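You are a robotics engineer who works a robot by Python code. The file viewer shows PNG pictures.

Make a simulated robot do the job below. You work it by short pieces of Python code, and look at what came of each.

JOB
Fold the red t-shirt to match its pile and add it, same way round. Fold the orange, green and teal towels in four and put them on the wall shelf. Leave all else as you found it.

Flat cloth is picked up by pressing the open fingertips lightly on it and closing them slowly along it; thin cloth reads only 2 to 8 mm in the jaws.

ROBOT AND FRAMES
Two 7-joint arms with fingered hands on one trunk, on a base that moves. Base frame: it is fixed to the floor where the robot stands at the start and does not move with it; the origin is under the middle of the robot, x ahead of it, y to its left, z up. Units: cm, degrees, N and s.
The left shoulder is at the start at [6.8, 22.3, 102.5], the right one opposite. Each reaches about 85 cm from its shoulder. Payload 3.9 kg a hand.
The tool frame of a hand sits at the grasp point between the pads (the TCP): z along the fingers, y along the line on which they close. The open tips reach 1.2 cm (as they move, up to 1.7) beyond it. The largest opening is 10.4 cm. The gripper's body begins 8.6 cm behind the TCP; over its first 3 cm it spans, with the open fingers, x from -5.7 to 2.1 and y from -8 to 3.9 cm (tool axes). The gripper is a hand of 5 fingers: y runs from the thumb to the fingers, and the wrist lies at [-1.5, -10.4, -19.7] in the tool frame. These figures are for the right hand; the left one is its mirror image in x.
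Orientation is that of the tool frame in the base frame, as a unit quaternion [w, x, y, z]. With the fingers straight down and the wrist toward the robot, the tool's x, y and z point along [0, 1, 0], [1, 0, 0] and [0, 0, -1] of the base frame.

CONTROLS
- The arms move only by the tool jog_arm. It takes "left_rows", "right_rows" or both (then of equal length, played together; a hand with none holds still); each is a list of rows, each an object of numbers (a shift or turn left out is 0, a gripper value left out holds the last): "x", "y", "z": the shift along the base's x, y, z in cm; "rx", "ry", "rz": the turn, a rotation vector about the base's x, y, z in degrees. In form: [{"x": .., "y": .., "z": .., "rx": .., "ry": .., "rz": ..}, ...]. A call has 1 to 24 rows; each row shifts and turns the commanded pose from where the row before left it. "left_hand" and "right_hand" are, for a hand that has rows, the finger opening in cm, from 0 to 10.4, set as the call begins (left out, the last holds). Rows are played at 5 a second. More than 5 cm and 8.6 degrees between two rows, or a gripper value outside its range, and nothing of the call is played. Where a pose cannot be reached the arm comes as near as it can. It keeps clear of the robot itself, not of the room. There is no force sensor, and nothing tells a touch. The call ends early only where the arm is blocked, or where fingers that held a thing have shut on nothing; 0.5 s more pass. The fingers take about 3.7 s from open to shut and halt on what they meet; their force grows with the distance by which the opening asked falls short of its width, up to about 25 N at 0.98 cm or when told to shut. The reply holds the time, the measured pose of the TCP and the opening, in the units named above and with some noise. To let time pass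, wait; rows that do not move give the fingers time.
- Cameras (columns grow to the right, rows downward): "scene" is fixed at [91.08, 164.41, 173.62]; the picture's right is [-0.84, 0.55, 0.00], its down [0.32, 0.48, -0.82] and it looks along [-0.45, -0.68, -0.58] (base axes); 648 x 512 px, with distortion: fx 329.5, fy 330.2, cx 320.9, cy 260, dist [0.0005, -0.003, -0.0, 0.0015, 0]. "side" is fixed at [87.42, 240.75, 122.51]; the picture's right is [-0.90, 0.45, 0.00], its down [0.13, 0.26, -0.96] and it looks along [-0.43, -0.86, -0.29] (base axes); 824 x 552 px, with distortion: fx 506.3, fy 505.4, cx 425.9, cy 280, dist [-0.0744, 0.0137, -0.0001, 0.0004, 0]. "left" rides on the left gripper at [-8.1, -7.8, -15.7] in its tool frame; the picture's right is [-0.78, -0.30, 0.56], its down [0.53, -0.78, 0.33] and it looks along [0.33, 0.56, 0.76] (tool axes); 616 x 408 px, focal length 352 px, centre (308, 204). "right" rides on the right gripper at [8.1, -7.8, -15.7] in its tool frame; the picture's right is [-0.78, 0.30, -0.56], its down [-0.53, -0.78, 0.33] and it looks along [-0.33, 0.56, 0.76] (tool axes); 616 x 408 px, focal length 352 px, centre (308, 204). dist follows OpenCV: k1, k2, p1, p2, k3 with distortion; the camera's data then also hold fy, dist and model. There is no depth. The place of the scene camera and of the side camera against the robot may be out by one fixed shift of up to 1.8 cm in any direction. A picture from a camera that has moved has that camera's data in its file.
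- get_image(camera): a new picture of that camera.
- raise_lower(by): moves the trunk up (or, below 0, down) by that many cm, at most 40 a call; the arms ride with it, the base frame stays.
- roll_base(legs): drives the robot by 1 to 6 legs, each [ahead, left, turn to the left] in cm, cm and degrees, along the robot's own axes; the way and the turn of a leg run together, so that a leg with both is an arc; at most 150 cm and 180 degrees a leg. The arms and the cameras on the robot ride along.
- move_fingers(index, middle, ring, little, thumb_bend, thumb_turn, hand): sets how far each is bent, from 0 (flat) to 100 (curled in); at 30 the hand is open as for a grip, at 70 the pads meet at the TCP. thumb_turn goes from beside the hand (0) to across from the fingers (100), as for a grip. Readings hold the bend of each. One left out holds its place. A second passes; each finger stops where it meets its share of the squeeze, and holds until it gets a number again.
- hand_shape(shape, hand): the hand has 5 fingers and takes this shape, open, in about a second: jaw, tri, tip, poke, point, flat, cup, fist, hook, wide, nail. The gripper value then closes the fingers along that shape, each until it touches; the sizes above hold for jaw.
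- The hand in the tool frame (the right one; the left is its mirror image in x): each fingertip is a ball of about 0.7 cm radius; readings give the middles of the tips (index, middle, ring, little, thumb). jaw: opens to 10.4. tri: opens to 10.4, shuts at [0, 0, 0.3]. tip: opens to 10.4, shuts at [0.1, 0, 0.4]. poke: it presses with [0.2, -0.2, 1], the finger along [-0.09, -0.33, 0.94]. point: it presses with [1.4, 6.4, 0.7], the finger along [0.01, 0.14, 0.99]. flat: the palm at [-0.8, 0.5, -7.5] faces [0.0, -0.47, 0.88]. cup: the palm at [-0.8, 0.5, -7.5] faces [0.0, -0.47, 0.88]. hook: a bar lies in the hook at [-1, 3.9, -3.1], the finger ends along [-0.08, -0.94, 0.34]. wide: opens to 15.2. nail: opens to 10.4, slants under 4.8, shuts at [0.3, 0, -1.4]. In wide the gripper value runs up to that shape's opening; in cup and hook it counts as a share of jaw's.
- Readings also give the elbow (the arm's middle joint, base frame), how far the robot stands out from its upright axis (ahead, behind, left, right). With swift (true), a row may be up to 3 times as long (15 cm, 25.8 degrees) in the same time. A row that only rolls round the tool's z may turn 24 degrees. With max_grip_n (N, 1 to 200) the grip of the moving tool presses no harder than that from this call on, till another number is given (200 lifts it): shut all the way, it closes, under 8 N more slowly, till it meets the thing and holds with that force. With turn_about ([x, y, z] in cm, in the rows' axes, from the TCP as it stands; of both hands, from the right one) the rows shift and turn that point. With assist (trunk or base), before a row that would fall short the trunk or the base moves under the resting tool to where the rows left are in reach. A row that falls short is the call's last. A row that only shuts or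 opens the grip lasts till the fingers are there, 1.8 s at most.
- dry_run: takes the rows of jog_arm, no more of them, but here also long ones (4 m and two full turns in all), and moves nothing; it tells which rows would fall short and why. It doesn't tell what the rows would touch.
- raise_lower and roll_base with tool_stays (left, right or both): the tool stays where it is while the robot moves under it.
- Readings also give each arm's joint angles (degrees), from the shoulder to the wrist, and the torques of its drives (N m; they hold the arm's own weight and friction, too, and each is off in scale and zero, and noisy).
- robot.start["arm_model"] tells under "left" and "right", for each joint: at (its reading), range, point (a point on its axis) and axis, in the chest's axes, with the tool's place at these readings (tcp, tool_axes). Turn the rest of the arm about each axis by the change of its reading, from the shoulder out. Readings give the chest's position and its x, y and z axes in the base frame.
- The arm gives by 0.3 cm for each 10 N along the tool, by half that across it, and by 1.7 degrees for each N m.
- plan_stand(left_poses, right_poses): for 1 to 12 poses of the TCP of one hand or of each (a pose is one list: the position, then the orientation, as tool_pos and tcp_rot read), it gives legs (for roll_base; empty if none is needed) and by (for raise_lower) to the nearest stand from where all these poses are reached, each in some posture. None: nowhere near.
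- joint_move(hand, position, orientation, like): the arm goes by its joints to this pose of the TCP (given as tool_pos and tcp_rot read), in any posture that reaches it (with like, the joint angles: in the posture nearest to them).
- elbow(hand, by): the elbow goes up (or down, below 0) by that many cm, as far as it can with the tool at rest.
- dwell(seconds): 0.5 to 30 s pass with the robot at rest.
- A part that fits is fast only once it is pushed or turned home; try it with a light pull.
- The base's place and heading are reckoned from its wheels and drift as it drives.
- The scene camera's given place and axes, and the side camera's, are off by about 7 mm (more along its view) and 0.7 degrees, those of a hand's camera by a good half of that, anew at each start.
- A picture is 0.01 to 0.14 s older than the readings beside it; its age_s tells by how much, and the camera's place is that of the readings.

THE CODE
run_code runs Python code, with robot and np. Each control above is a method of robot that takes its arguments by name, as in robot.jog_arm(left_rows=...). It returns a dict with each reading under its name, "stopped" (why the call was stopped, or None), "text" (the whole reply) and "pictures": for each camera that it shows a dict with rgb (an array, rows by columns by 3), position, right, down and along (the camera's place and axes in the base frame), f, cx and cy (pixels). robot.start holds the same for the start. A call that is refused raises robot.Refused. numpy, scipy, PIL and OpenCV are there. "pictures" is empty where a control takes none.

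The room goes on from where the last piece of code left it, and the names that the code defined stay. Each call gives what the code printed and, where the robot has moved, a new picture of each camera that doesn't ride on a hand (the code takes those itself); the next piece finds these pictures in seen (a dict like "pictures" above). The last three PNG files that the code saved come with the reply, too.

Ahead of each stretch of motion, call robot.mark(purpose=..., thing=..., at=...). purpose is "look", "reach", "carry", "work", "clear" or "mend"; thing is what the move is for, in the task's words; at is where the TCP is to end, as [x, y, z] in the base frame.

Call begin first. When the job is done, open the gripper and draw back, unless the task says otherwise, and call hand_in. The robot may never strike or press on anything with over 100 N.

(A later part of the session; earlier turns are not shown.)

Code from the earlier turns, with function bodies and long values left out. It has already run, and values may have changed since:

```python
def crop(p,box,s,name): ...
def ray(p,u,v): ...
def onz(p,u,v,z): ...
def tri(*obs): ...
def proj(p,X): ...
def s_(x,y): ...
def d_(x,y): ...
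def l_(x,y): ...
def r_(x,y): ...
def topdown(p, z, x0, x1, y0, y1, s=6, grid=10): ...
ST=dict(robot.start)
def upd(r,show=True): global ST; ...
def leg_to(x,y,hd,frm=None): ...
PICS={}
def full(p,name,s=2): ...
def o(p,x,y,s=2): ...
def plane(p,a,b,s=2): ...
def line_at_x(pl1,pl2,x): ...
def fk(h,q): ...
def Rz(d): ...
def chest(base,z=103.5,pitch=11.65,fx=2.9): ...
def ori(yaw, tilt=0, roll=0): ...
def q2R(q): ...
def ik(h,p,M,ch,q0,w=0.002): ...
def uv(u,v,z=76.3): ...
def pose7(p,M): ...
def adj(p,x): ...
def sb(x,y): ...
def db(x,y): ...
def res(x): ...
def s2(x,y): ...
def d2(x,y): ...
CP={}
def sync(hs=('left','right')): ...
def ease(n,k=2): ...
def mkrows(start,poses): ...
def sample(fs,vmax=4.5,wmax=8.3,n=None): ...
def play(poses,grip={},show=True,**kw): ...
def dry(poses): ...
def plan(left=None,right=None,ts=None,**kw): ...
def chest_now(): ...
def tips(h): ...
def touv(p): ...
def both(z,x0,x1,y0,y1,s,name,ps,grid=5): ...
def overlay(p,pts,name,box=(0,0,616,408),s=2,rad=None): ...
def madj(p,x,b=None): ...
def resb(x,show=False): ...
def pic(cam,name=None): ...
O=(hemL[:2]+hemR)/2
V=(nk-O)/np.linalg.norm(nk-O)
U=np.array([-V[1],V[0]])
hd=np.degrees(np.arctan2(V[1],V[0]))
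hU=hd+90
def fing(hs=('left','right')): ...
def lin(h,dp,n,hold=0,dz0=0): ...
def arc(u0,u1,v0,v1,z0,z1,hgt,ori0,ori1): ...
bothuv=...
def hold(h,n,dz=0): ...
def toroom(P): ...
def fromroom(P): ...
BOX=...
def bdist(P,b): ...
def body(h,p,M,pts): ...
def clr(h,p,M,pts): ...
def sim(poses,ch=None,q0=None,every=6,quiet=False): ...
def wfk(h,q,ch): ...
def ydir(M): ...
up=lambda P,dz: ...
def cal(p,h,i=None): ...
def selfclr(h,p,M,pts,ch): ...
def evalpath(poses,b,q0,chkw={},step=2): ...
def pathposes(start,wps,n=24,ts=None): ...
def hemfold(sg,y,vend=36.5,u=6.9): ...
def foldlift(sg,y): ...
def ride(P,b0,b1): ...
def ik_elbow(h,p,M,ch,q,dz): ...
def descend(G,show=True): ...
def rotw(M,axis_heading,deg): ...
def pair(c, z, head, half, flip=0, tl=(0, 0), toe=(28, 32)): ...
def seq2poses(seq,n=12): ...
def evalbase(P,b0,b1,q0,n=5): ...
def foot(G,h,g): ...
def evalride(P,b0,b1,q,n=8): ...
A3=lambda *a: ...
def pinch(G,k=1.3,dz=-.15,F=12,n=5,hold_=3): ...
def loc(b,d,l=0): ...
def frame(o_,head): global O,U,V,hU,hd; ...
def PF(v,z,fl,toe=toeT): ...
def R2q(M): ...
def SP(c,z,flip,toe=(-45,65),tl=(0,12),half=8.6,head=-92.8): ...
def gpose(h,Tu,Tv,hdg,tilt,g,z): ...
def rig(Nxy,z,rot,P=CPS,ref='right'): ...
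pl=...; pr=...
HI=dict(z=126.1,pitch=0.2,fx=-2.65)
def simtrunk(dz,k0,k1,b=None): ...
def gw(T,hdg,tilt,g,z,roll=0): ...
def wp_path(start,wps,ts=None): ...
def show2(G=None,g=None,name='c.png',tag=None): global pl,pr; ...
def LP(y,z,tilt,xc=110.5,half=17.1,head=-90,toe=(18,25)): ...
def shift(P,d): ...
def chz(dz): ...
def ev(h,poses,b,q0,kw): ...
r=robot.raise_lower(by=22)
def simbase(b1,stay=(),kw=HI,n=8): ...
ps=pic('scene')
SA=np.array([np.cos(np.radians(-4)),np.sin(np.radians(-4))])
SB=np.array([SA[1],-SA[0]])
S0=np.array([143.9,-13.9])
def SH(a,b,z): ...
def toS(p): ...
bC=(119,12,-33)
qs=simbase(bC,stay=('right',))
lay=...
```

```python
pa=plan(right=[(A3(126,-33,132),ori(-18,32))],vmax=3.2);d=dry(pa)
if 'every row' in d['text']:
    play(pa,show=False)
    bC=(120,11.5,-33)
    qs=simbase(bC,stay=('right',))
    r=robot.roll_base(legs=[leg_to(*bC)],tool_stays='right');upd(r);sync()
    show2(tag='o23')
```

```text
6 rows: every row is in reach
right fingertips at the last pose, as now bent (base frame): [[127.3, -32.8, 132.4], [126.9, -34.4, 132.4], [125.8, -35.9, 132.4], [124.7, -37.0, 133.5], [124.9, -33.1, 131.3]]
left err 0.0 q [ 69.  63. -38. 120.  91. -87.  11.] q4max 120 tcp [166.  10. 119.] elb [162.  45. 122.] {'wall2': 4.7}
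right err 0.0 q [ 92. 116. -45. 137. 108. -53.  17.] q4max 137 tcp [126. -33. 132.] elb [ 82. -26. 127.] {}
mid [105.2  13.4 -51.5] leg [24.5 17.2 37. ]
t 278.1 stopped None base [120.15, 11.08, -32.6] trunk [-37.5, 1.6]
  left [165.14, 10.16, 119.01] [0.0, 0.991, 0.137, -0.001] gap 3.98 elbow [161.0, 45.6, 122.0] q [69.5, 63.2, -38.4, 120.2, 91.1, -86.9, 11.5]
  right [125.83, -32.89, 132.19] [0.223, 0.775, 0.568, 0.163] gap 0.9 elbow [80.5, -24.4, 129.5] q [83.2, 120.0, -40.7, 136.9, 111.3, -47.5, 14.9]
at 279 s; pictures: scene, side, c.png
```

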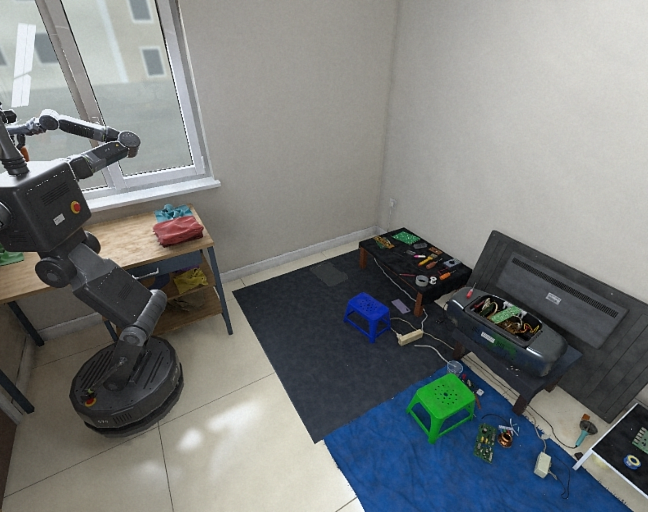

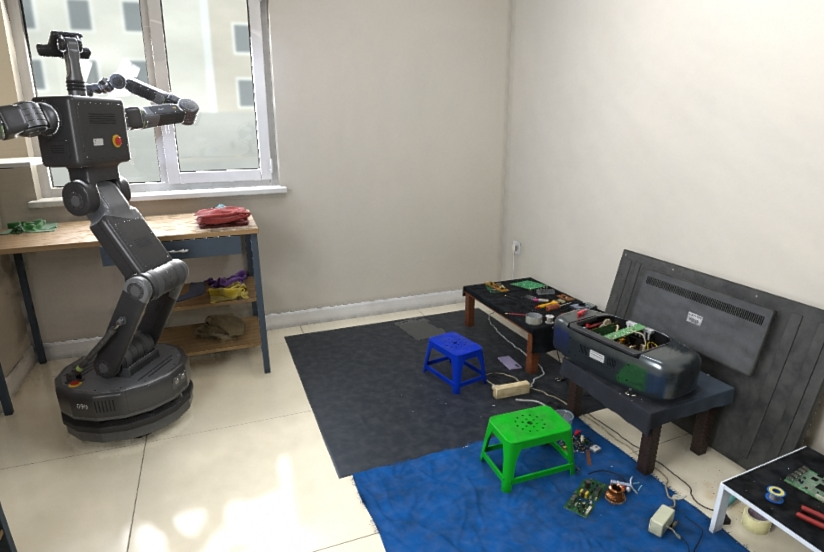

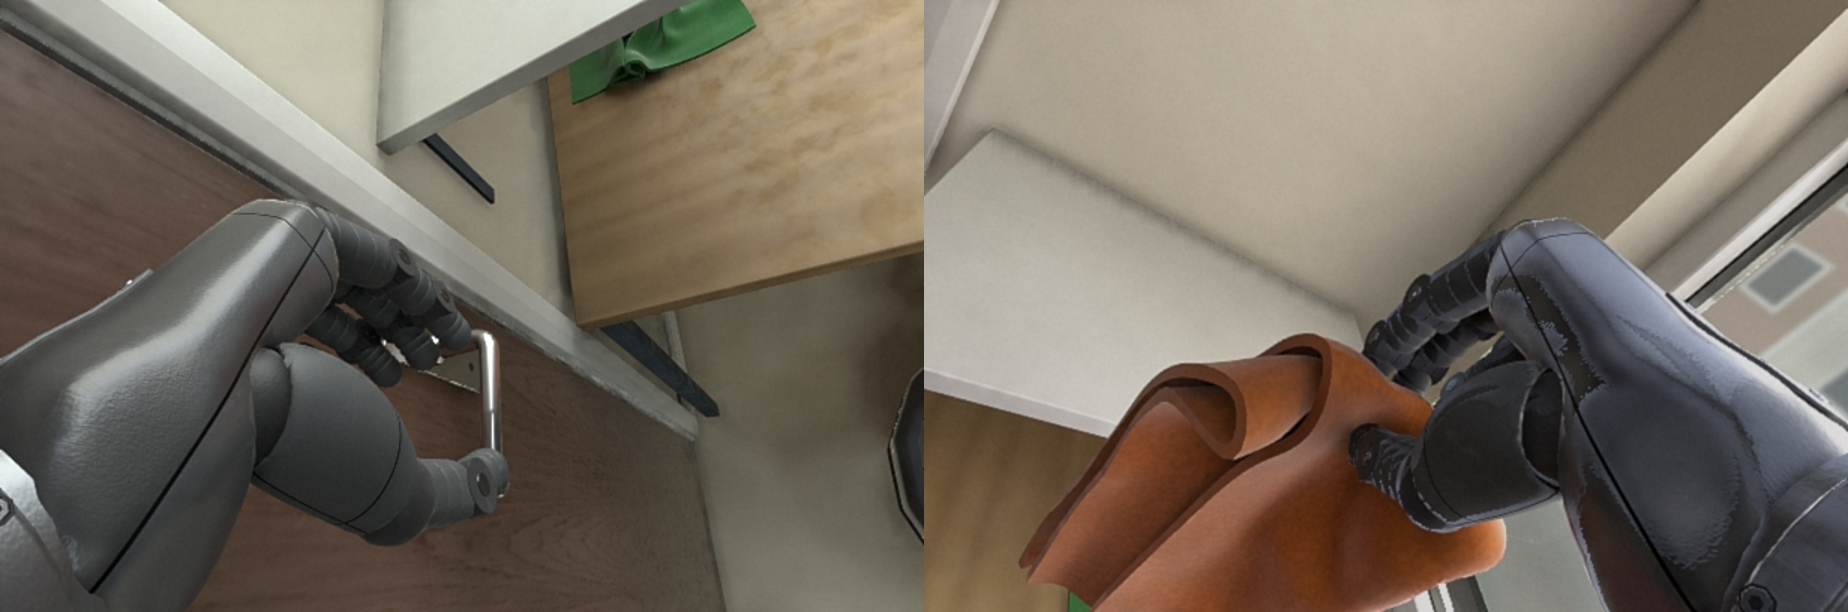

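```python
print(tri(o(pl,378,143,1.5),o(pr,992-924,128,1.5)),onz(*o(pr,1355-924,315,1.5),109.75),toS(onz(*o(pr,0,374,1.5),109.75)),toS(onz(*o(pr,1118-924,420,1.5),109.75)))
for z in (95,100,105):print(onz(*o(pl,488,337,1.5),z),onz(*o(pl,500,490,1.5),z))
W=[(SH(6,31,132),ori(-12,36)),(SH(21,38.5,131.5),ori(-5,41)),(SH(25,39.3,129.5),ori(-4,42))]
pa=plan(right=W,vmax=3.5);d=dry(pa);sim(pa,every=4)
if 'every row' in d['text']:
    robot.mark(purpose='carry',thing='orange towel',at=SH(7.2,39.3,112.2).tolist())
    play(pa);show2(tag='o24')
```

```text
(array([177.2, -16.4, 109.6]), [0.02, 0.02]) [174.12728469 -65.13937231 109.75      ] [-0.4  6.9] [ 0.4 18.4]
[176.88847024  -3.34581499  95.        ] [177.31960866  10.12812177  95.        ]
[174.12110642  -0.94906233 100.        ] [174.49767777  10.81954446 100.        ]
[171.3537426    1.44769032 105.        ] [171.67574688  11.51096714 105.        ]
16 rows: every row is in reach
right fingertips at the last pose, as now bent (base frame): [[167.6, -54.2, 129.9], [167.6, -55.9, 130.0], [166.8, -57.7, 129.8], [165.9, -59.0, 130.8], [165.6, -55.1, 128.4]]
  r 0 [127. -33. 132.] q [ 82. 118. -40. 136. 110. -47.  16.] err 0.0 elb [ 81. -25. 130.] wr [108. -29. 143.]
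  r 4 [137. -39. 132.] q [ 72.  92. -37. 123.  88. -51.  21.] err 0.0 elb [ 92. -36. 127.] wr [118. -36. 143.]
  r 8 [149. -46. 132.] q [ 76.  67. -41.  99.  79. -53.   9.] err 0.0 elb [105. -40. 124.] wr [129. -43. 142.]
  r 12 [161. -53. 132.] q [ 82.  44. -41.  61.  88. -50. -23.] err 0.0 elb [118. -39. 124.] wr [140. -53. 140.]
  r 15 [166. -55. 130.] q [ 86.  32. -39.  40.  92. -49. -41.] err 0.0 elb [124. -37. 125.] wr [145. -55. 137.]
right maxerr 0.0 clear {'wall2': (6.2, 15)}
t 282.4 stopped None base [120.14, 11.08, -32.6] trunk [-37.5, 1.6]
  left [165.32, 10.05, 118.95] [0.0, 0.991, 0.137, -0.001] gap 3.98 elbow [161.0, 45.8, 122.1] q [69.3, 63.4, -38.3, 120.5, 91.1, -86.7, 11.6]
  right [166.33, -54.96, 129.35] [0.261, 0.683, 0.637, 0.243] gap 0.86 elbow [124.0, -36.9, 125.0] q [84.2, 31.6, -34.6, 40.8, 88.0, -49.9, -40.3]
at 283 s; pictures: scene, side, c.png
```

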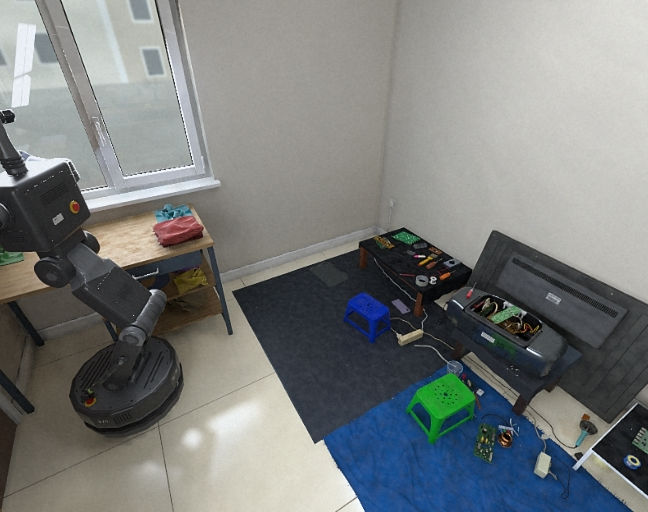

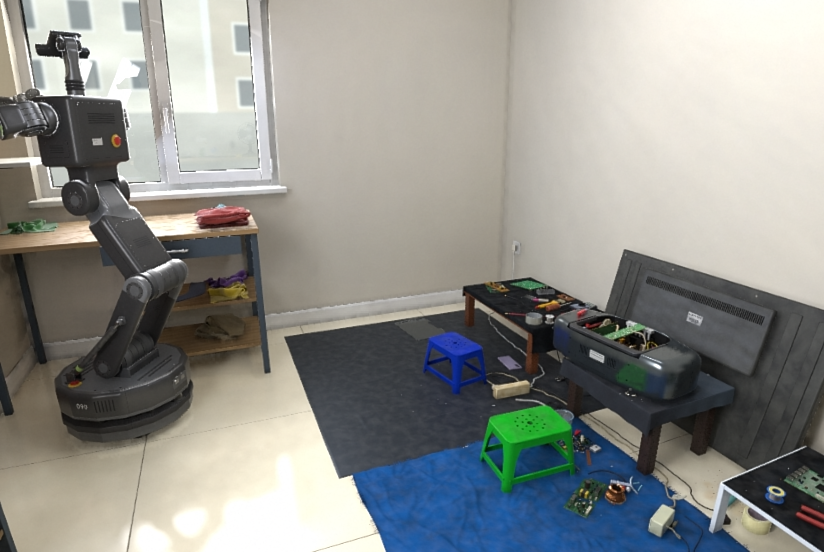

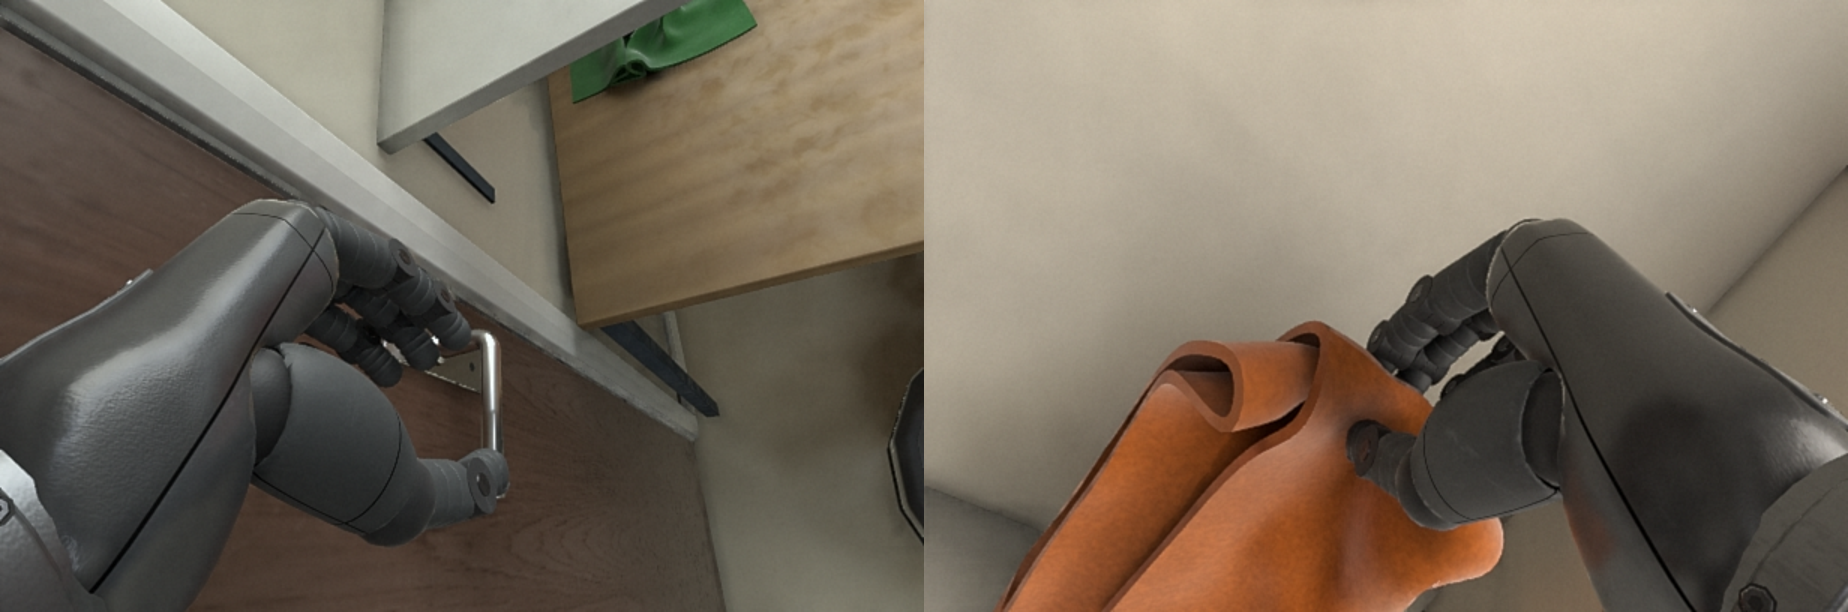

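```python
W=[(SH(23.3,39.3,126),ori(-4,38)),(SH(17,39.3,120),ori(-4,27)),(SH(11,39.3,114.5),ori(-4,12))]
pa=plan(right=W,vmax=2.4);d=dry(pa);sim(pa,quiet=True)
def shelfview(ps_,z,name,box=(-6,38,-4,54),s=14):
    global O,V,U,hd,hU
    sv=(O.copy(),hd);frame(S0,-4);bothuv(ps_,z,name,box=(-box[3],-box[2],box[0],box[1]),s=s);frame(*sv)
if 'every row' in d['text']:
    play(pa);show2(tag='o25');shelfview([pr],110.2,'a.png',s=18)
```

```text
12 rows: every row is in reach
right fingertips at the last pose, as now bent (base frame): [[153.9, -53.4, 114.2], [153.7, -55.1, 114.3], [152.9, -56.7, 114.4], [152.7, -58.1, 115.7], [151.4, -54.0, 114.0]]
right maxerr 0.0 clear {'shelf': (7.5, 11), 'wall2': (6.4, 0)}
t 287.7 stopped None base [120.14, 11.08, -32.6] trunk [-37.5, 1.6]
  left [165.31, 10.0, 118.95] [-0.001, 0.991, 0.137, -0.001] gap 3.98 elbow [161.0, 45.7, 122.0] q [69.5, 63.2, -38.4, 120.2, 91.1, -86.9, 11.5]
  right [152.47, -53.89, 114.44] [0.077, 0.729, 0.677, 0.07] gap 0.5 elbow [113.5, -39.9, 120.9] q [72.5, 50.6, -45.2, 65.9, 83.6, -66.9, -22.5]
at 288 s; pictures: scene, side, c.png, a.png
```

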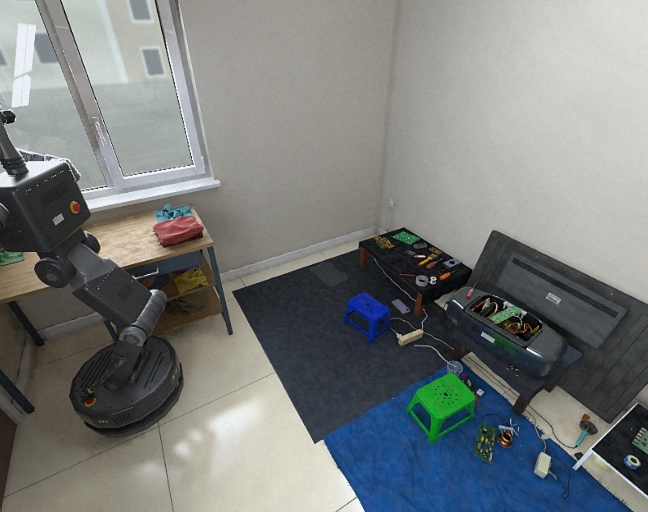

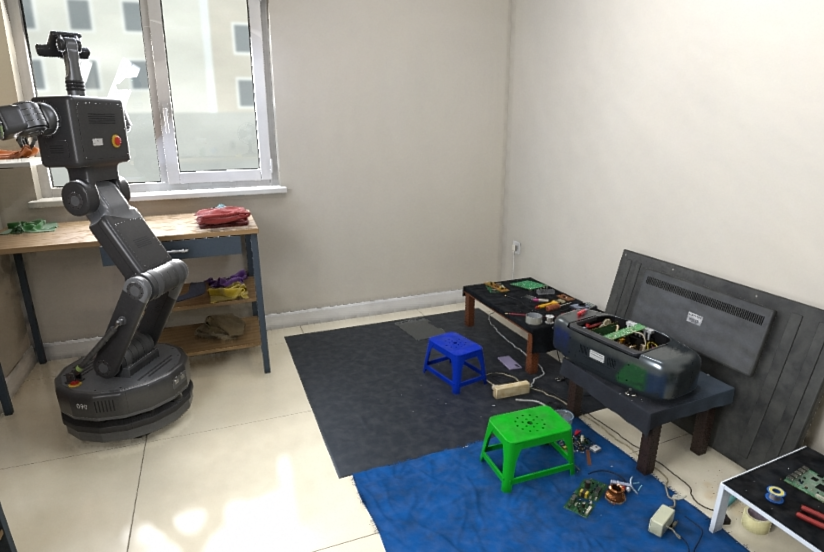

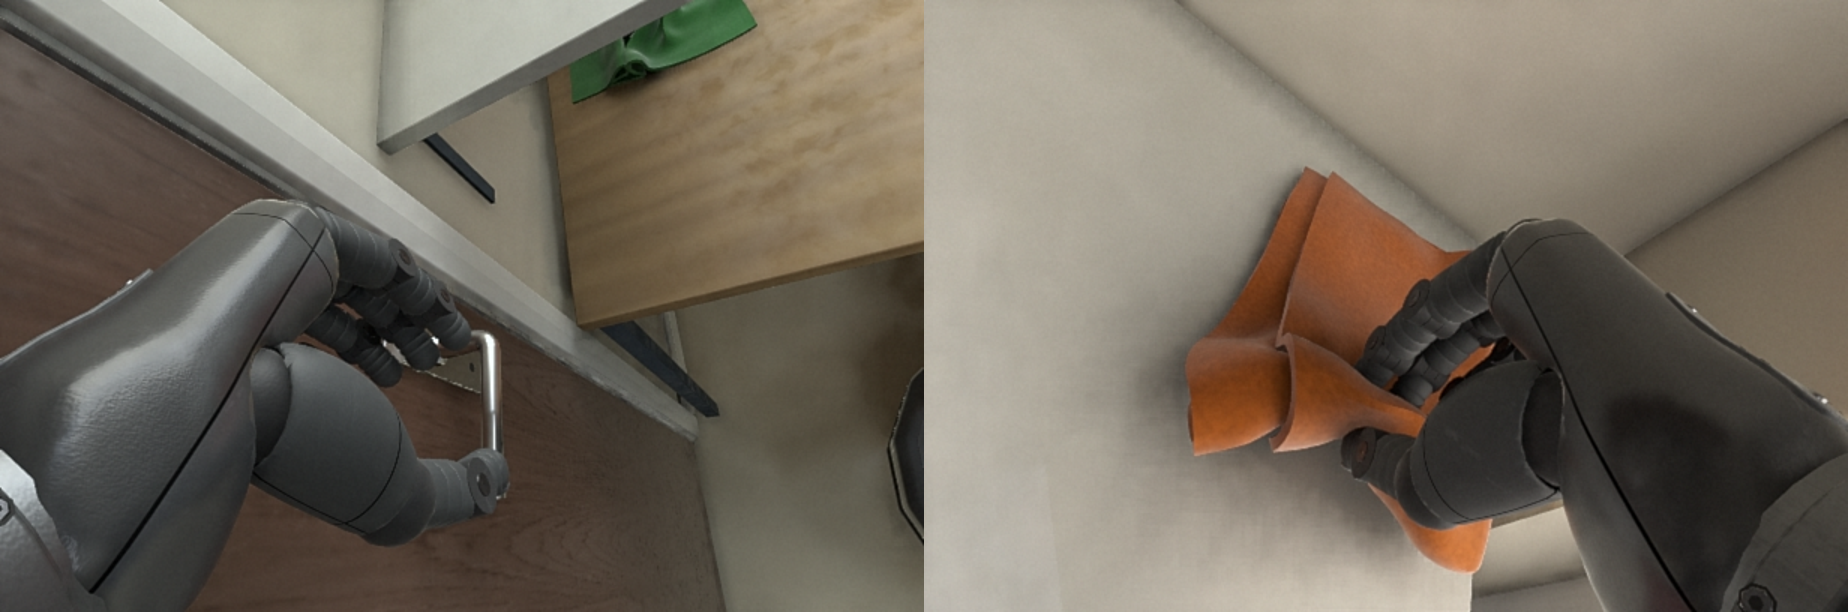

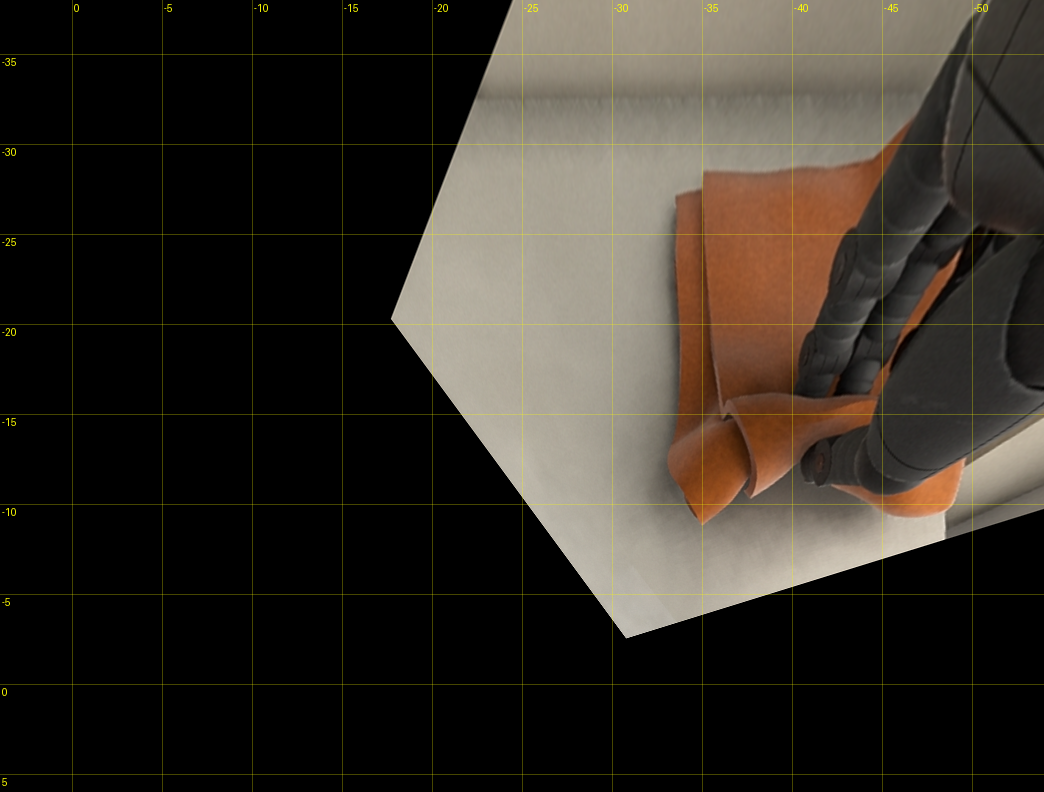

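```python
E=(SH(8.6,39.1,111.75),ori(-4,8))
play(plan(right=[E],n=4),show=False);fing(('right',))
robot.mark(purpose='clear',thing='orange towel',at=SH(0,30,124).tolist())
pa={'right':lin('right',-ydir(E[1])*1.8+A3(0,0,.15),7,1)}
pa['right']+=pathposes(pa['right'][-1],[(SH(6.3,39,116),ori(-4,8)),(SH(0,31,124),ori(-14,10))],8)[1:]
d=dry(pa);sim(pa,quiet=True)
if 'every row' in d['text']:
    play(pa,grip={'right':4.6});show2(tag='o26');shelfview([pr],110.6,'a.png',s=18)
```

```text
right cmd [149.75 -53.5  111.75] meas [150.29, -53.43, 112.16] gap 0.5 [[0.74, 1.05, 0.32], [-1.1, 0.88, 0.25], [-2.69, 0.42, -0.03], [-4.24, 0.58, -1.28], [-0.13, -1.4, 0.28]] [68.0, 69.0, 71.0, 71.0, 67.0, 100.0] [9.36, 4.2, 3.78, 0.95, -0.21, -0.75, -0.11]
15 rows: every row is in reach
right fingertips at the last pose, as now bent (base frame): [[143.2, -44.4, 123.7], [142.7, -46.1, 123.8], [141.8, -47.5, 124.0], [141.4, -49.0, 125.3], [140.7, -44.6, 123.4]]
right maxerr 0.0 clear {'shelf': (4.7, 2)}
t 292.5 stopped None base [120.14, 11.08, -32.6] trunk [-37.5, 1.6]
  left [165.26, 10.01, 118.96] [-0.001, 0.991, 0.137, -0.001] gap 3.98 elbow [161.0, 45.7, 122.1] q [69.3, 63.2, -38.4, 120.2, 91.0, -86.7, 11.4]
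  right [141.95, -44.81, 123.93] [0.068, 0.786, 0.612, 0.052] gap 4.6 elbow [103.6, -40.3, 124.3] q [75.3, 68.7, -41.6, 101.7, 81.9, -79.0, 10.8]
at 293 s; pictures: scene, side, c.png, a.png
```

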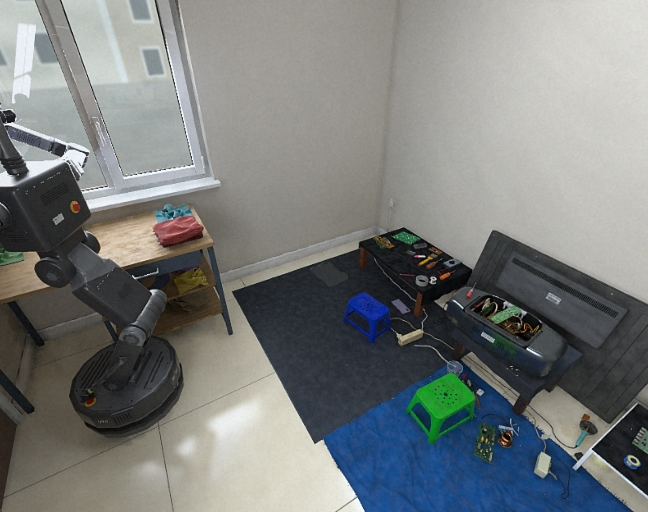

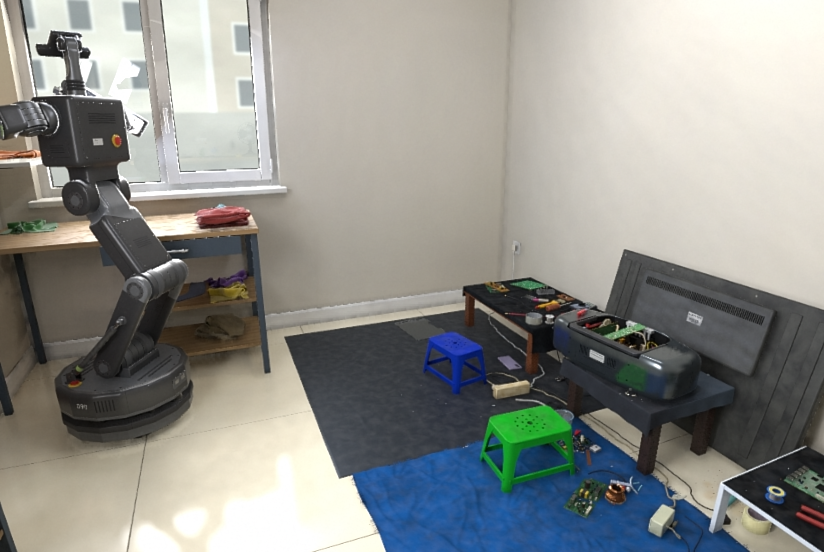

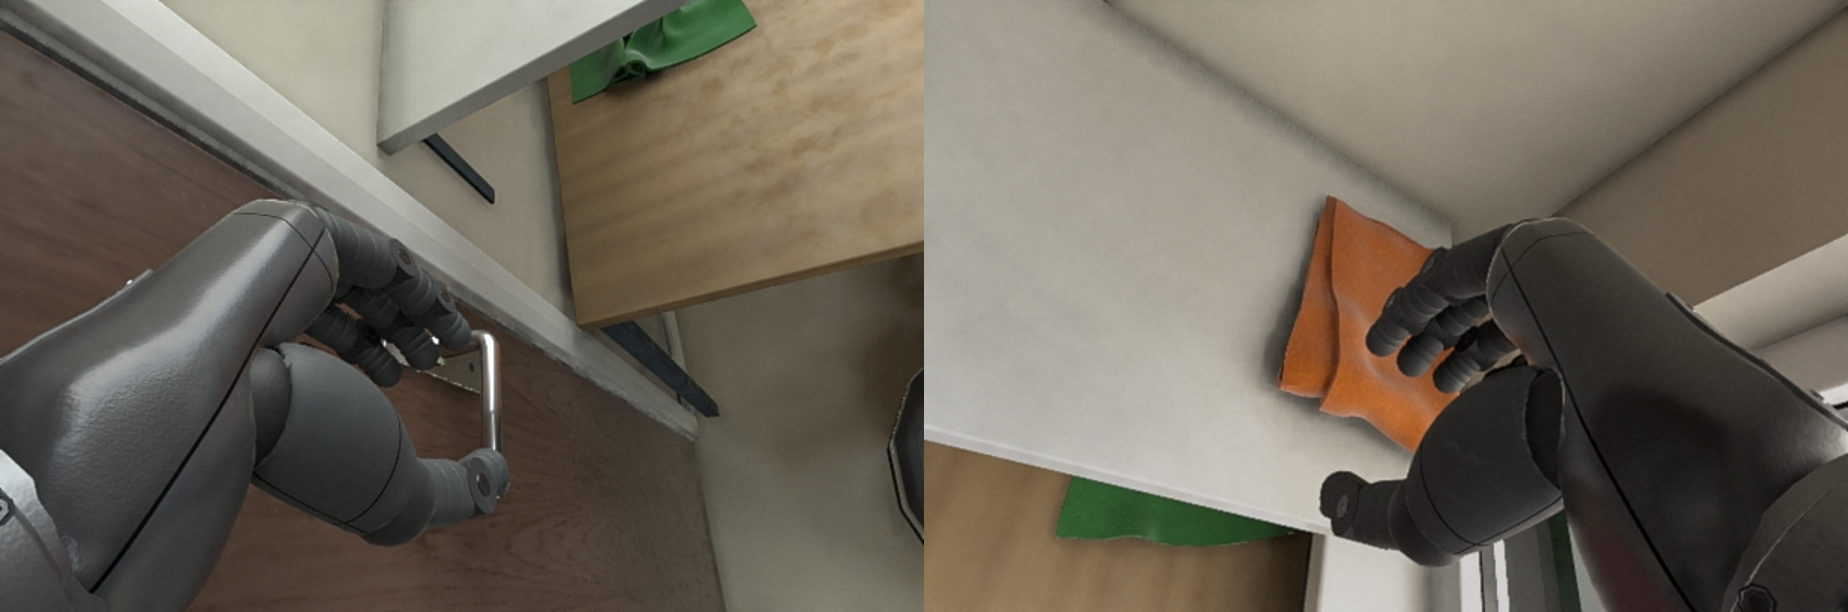

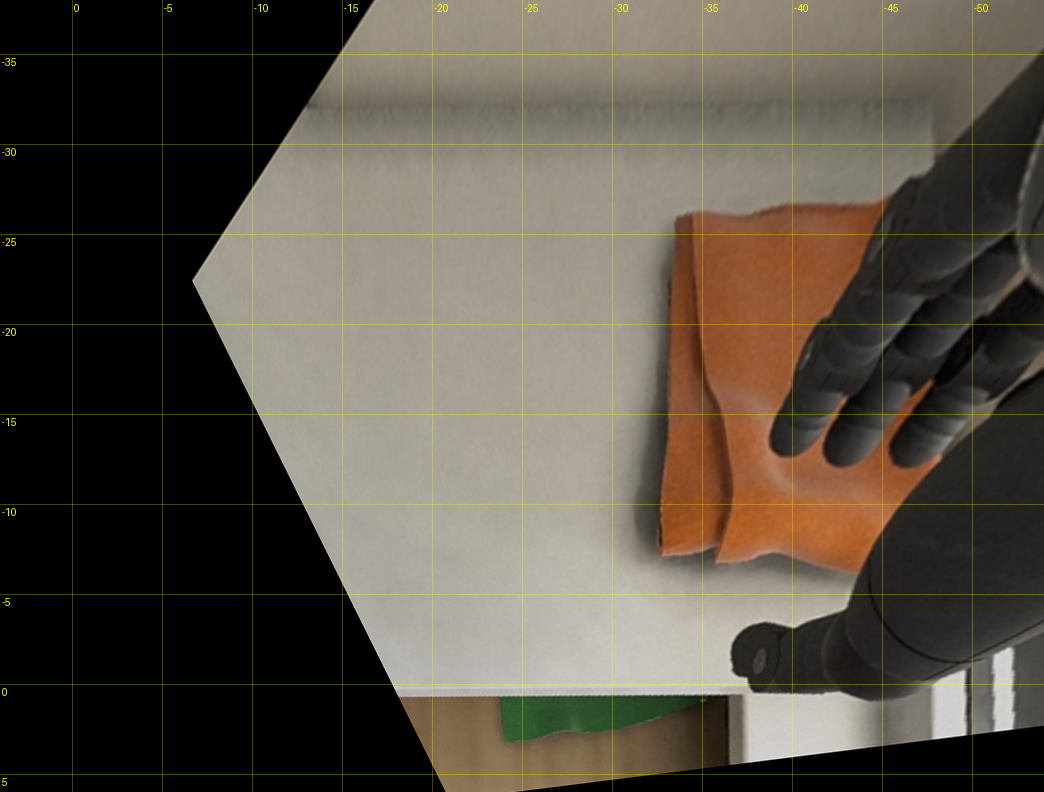

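```python
print(toroom([143.9,-13.9,0]),toroom([140.5,-61.4,0]),toroom([176.3,-16.1,0]))
BOX['shelf']=((87.5,-56,106.5),(125,-5.5,110));BOX['handle']=((114,4,96),(125,24,108))
both(76.6,135,180,-72,-32,16,'a.png',[PICS['o21r'],PICS['o26l']])
both(76.6,135,180,-72,-32,16,'b.png',[PICS['o6l'],PICS['o12l']])
GG=gw((146.3,-40.6),-50,3,3.6,77.0)
W=[(A3(133,-40,118),ori(-25,10)),(A3(132,-37,100),ori(-40,8)),(A3(139,-37.5,89),ori(-48,5)),up(GG,6)]
pa=plan(right=W);d=dry(pa);sim(pa,every=3)
```

```text
[[88.52728319 -6.58332218  0.        ]] [[ 87.45170639 -54.19270292   0.        ]] [[120.99607153  -7.19796314   0.        ]]
16 rows: every row is in reach
right fingertips at the last pose, as now bent (base frame): [[150.6, -44.4, 82.6], [149.3, -45.5, 82.6], [148.0, -46.5, 83.0], [147.0, -47.6, 84.2], [146.2, -40.1, 82.4]]
  r 0 [141. -44. 124.] q [ 74.  72. -41. 105.  83. -78.  12.] err 0.0 elb [102. -40. 124.] wr [127. -42. 141.]
  r 3 [133. -40. 118.] q [ 66.  95. -46. 128.  81. -63.  31.] err 0.0 elb [ 91. -35. 128.] wr [120. -36. 136.]
  r 6 [132. -38. 107.] q [ 56.  96. -61. 139.  50. -55.  60.] err 0.0 elb [ 90. -35. 128.] wr [120. -31. 125.]
  r 9 [134. -37.  95.] q [ 46.  82. -72. 133.  22. -61.  81.] err 0.0 elb [ 96. -38. 122.] wr [124. -29. 113.]
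  r 12 [142. -39.  86.] q [ 45.  61. -75. 111.  19. -64.  83.] err 0.0 elb [105. -38. 114.] wr [133. -31. 105.]
  r 15 [148. -43.  83.] q [ 49.  50. -75.  91.  23. -58.  76.] err 0.0 elb [111. -37. 112.] wr [139. -35. 102.]
right maxerr 0.0 clear {'shelf': (-0.5, 15)}
at 293 s; pictures: scene, side, a.png, b.png
```

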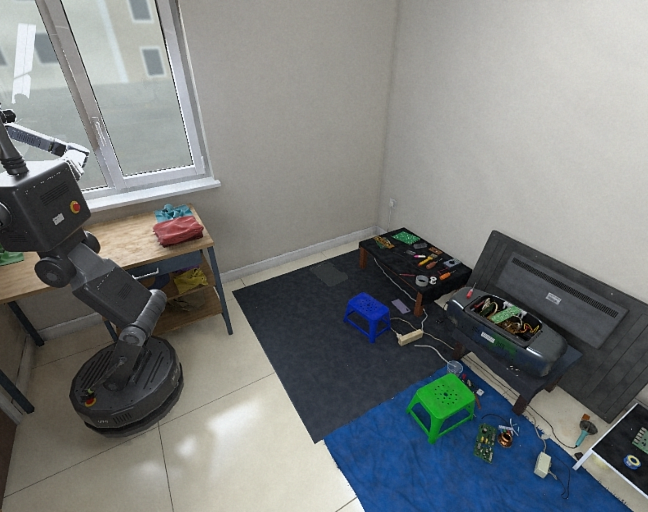

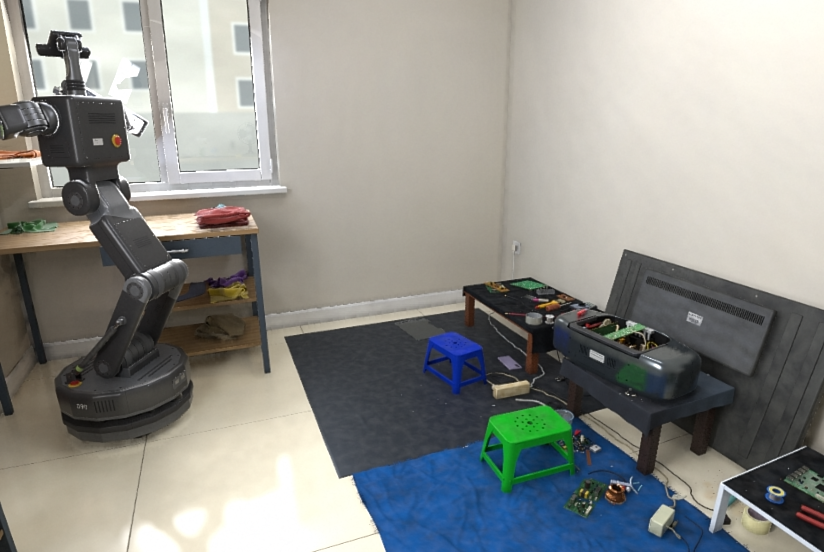

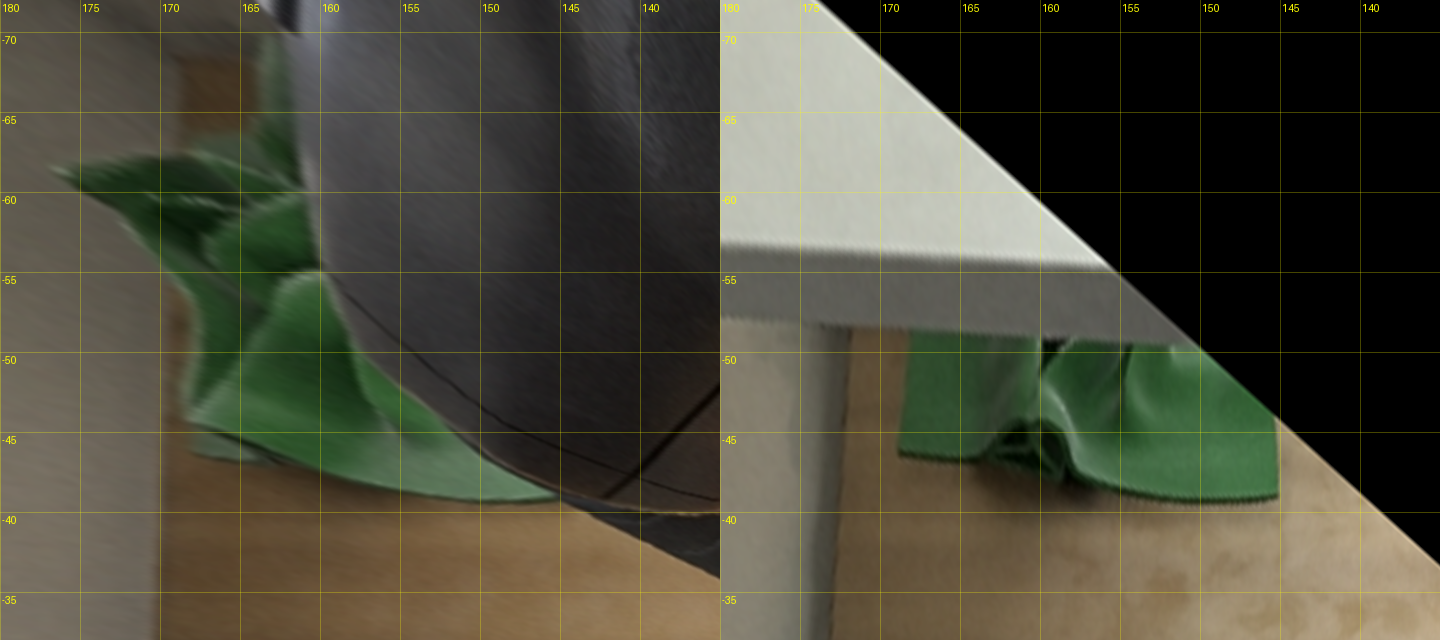

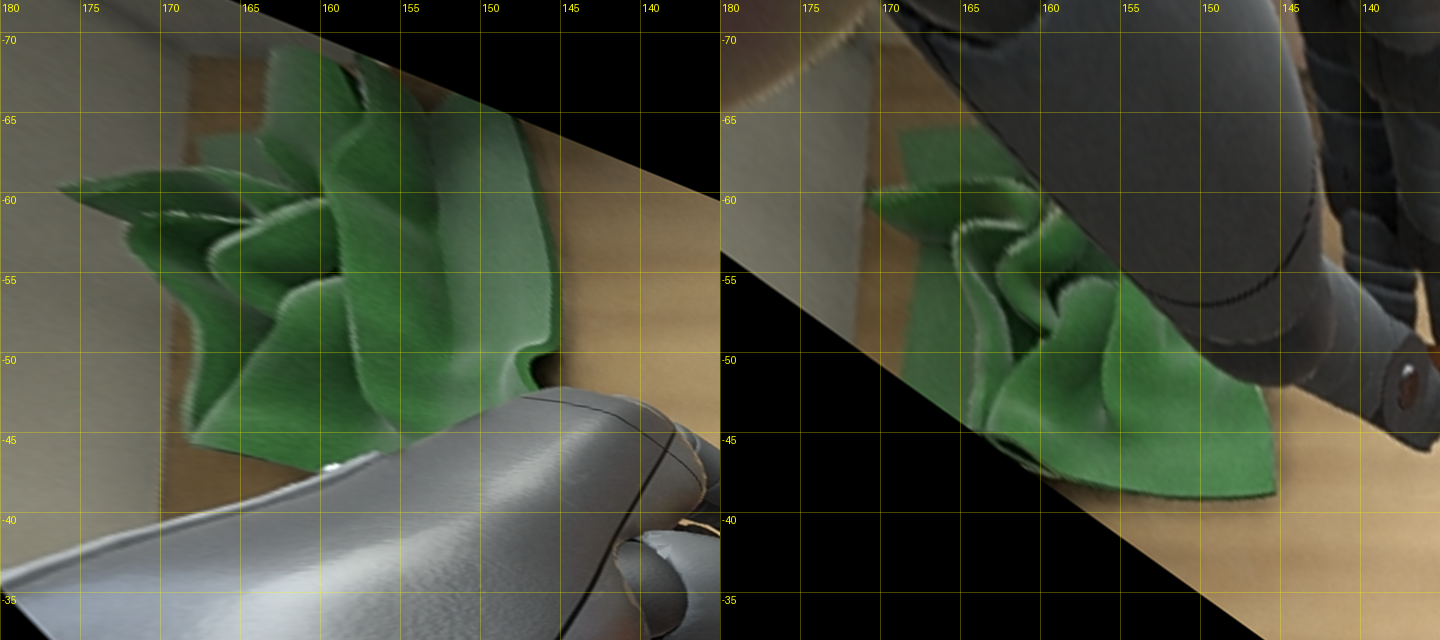

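```python
GG=gw((146.3,-40.8),-58,3,3.6,77.0)
W=[(A3(133.5,-40,118),ori(-25,10)),(A3(132,-37,100),ori(-40,10)),(A3(136,-36.5,88),ori(-50,12)),(A3(143,-39,81.3),ori(-56,12))]
pa=plan(right=W);d=dry(pa);sim(pa,every=4)
sim({'right':pathposes(W[-1],[up(GG,1.5),GG],6)},q0={'right':[45,55,-75,100,20,-60,80]},quiet=True)
if 'every row' in d['text']:
    robot.mark(purpose='reach',thing='green towel',at=GG[0].tolist())
    play(pa,grip={'right':3.6});show2({'right':GG},{'right':3.6},tag='g1');both(76.5,135,175,-65,-32,22,'a.png',[pr])
```

```text
15 rows: every row is in reach
right fingertips at the last pose, as now bent (base frame): [[145.5, -41.2, 81.4], [144.1, -42.1, 81.4], [142.7, -42.9, 81.8], [141.4, -43.7, 83.0], [141.7, -36.5, 80.3]]
  r 0 [141. -44. 124.] q [ 74.  72. -41. 105.  83. -78.  12.] err 0.0 elb [102. -40. 124.] wr [127. -42. 141.]
  r 4 [133. -39. 114.] q [ 63.  96. -51. 133.  71. -59.  42.] err 0.0 elb [ 90. -35. 128.] wr [120. -34. 132.]
  r 8 [132. -37.  97.] q [ 46.  88. -73. 138.  18. -59.  84.] err 0.0 elb [ 93. -37. 124.] wr [121. -29. 115.]
  r 12 [140. -38.  83.] q [ 39.  59. -78. 112.   0. -69.  98.] err 0.0 elb [104. -37. 112.] wr [130. -27. 101.]
  r 14 [143. -39.  81.] q [ 40.  53. -77. 103.   1. -67.  98.] err 0.0 elb [107. -36. 110.] wr [134. -28.  98.]
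right maxerr 0.0 clear {'shelf': (5.3, 11)}
right maxerr 0.0 clear {'shelf': (3.1, 3), 'table': (3.7, 5)}
t 295.9 stopped None base [120.14, 11.08, -32.6] trunk [-37.5, 1.6]
  left [165.31, 10.07, 118.95] [0.0, 0.991, 0.137, -0.001] gap 3.98 elbow [161.0, 45.7, 122.0] q [69.4, 63.2, -38.4, 120.2, 91.0, -86.8, 11.5]
  right [143.29, -38.95, 81.22] [0.101, 0.951, 0.292, 0.031] gap 3.68 elbow [107.0, -36.1, 109.5] q [38.3, 52.3, -75.4, 102.6, 0.3, -67.2, 96.3]
at 296 s; pictures: scene, side, c.png, a.png
```

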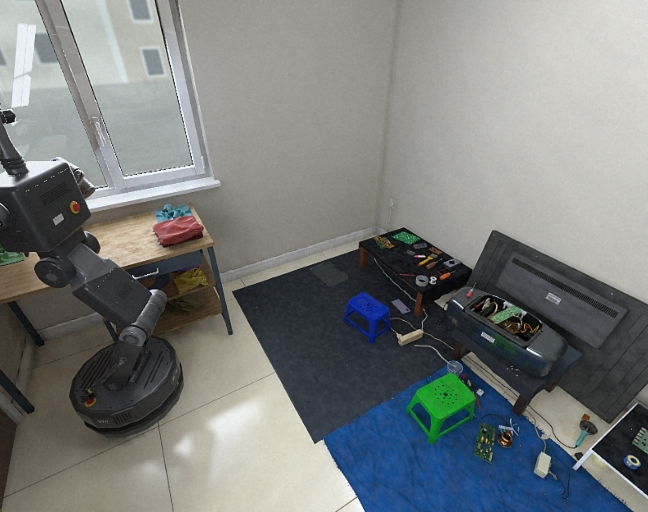

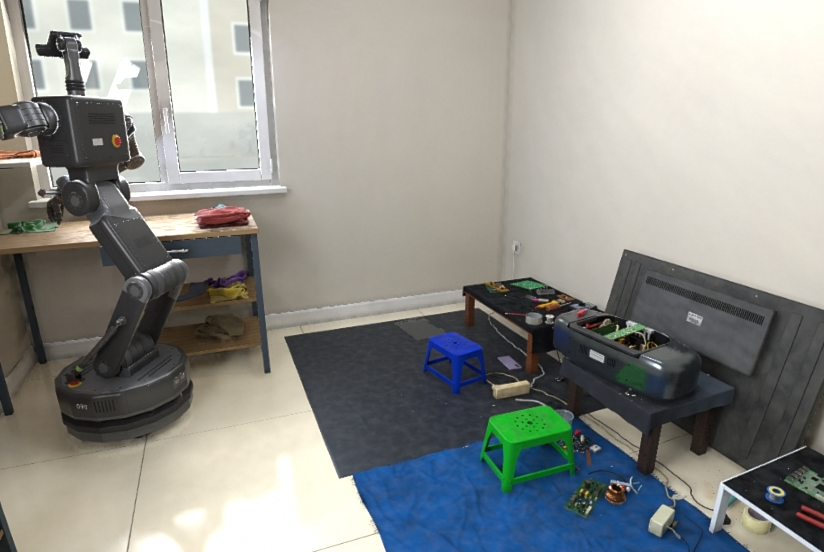

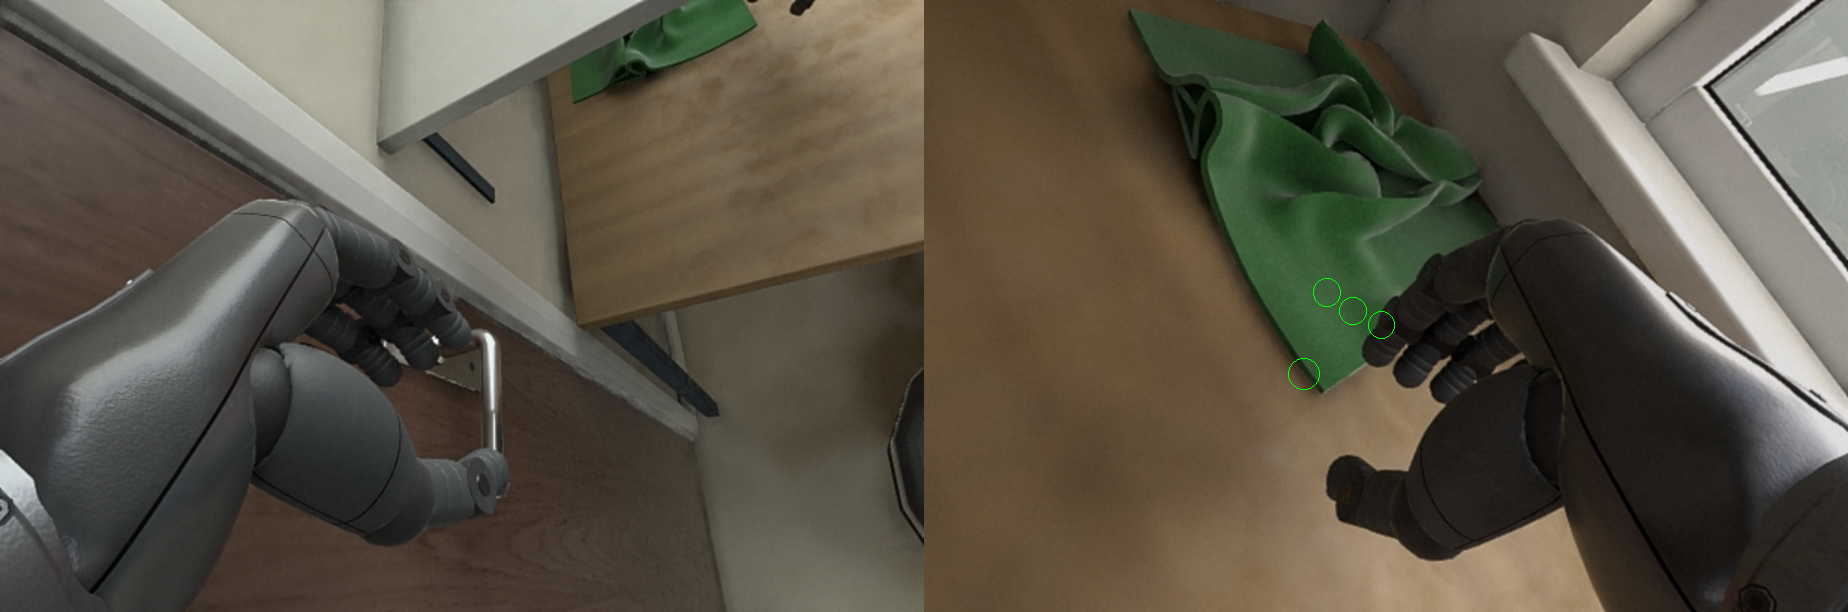

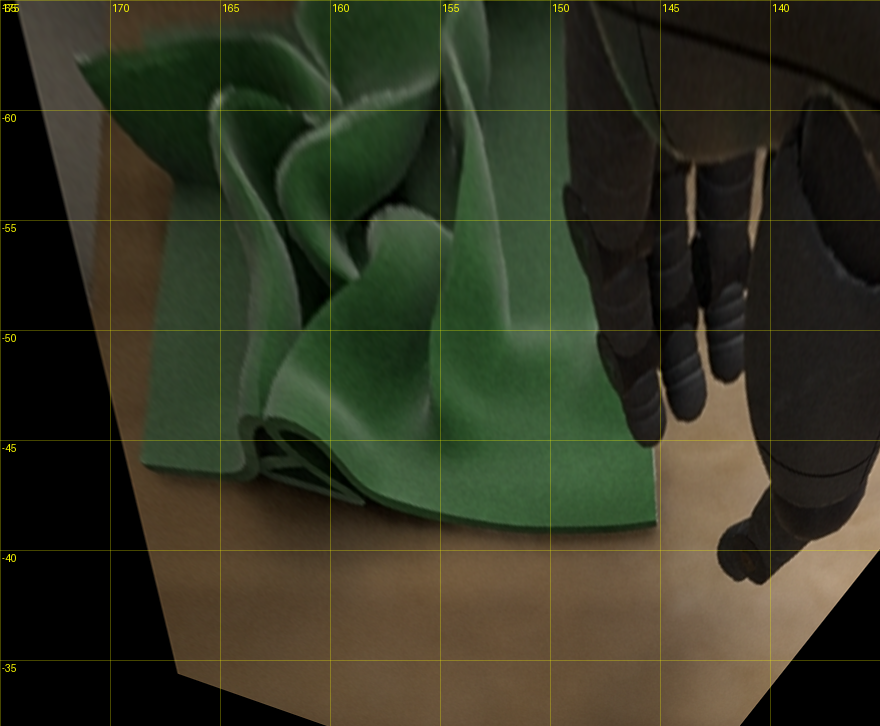

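```python
GG=gw((146.2,-40.9),-58,3,3.6,77.0)
pa={'right':pathposes(CP['right'],[(GG[0]+A3(-.8,.7,2.2),ori(-58,6)),up(GG,1.0)],6)[1:]+[up(GG,.4),GG,GG]}
sim(pa,quiet=True)
play(pa,show=False);fing(('right',))
pinch({'right':GG},k=1.3,dz=-.15,F=14,n=6)
robot.mark(purpose='work',thing='green towel',at=[93,-36,80.5])
pa=plan(right=[(CP['right'][0]+A3(-.7,.5,1.8),ori(-58,6)),(A3(143,-40.5,80.5),ori(-50,10))],n=5);sim(pa,quiet=True)
play(pa);show2(tag='g2')
qs=simbase((95,20,-63))
```

```text
right maxerr 0.0 clear {'shelf': (3.8, 3), 'table': (3.7, 7)}
right cmd [147.52 -43.02  77.  ] meas [147.91, -42.96, 77.22] gap 3.72 [[0.57, 2.42, 0.35], [-1.03, 2.51, 0.46], [-2.74, 2.55, 0.01], [-4.18, 2.76, -1.16], [0.05, -2.45, 0.24]] [56.0, 56.0, 56.0, 56.0, 56.0, 100.0] [9.82, 3.92, 4.64, 2.03, -0.21, 0.03, 0.0]
right cmd [148.21 -44.12  76.85] meas [148.7, -44.12, 77.29] gap 0.0 [[0.7, 0.26, 0.43], [-1.22, 0.6, 0.35], [-2.72, -0.03, 0.15], [-4.26, 0.26, -1.38], [0.14, -1.01, 0.48]] [69.0, 70.0, 72.0, 72.0, 70.0, 100.0] [7.57, 3.91, 3.03, 2.13, 0.56, -0.07, -0.09]
right maxerr 0.0 clear {'shelf': (4.0, 1), 'table': (4.3, 0)}
t 302.2 stopped None base [120.14, 11.08, -32.6] trunk [-37.5, 1.6]
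  left [165.3, 10.05, 118.95] [0.0, 0.991, 0.137, -0.001] gap 3.98 elbow [161.0, 45.7, 122.0] q [69.4, 63.2, -38.4, 120.2, 91.0, -86.8, 11.5]
  right [143.24, -40.49, 80.36] [0.081, 0.937, 0.34, 0.028] gap 0.0 elbow [106.4, -36.8, 110.7] q [40.2, 54.6, -76.9, 99.3, 4.2, -57.5, 91.4]
left err 0.0 q [ 69.  65. -38. 122.  92. -87.  12.] q4max 122 tcp [133.  -4. 119.] elb [148.  29. 122.] {'wall2': 8.7}
right err 0.0 q [ 40.  56. -77. 102.   3. -58.  92.] q4max 102 tcp [ 89. -36.  80.] elb [ 59. -15. 111.] {'table': 7.5, 'pile': 4.8}
mid [107.   13.9 -47.8] leg [-23.8 -12.8 -30.4]
at 302 s; pictures: scene, side, c.png
```

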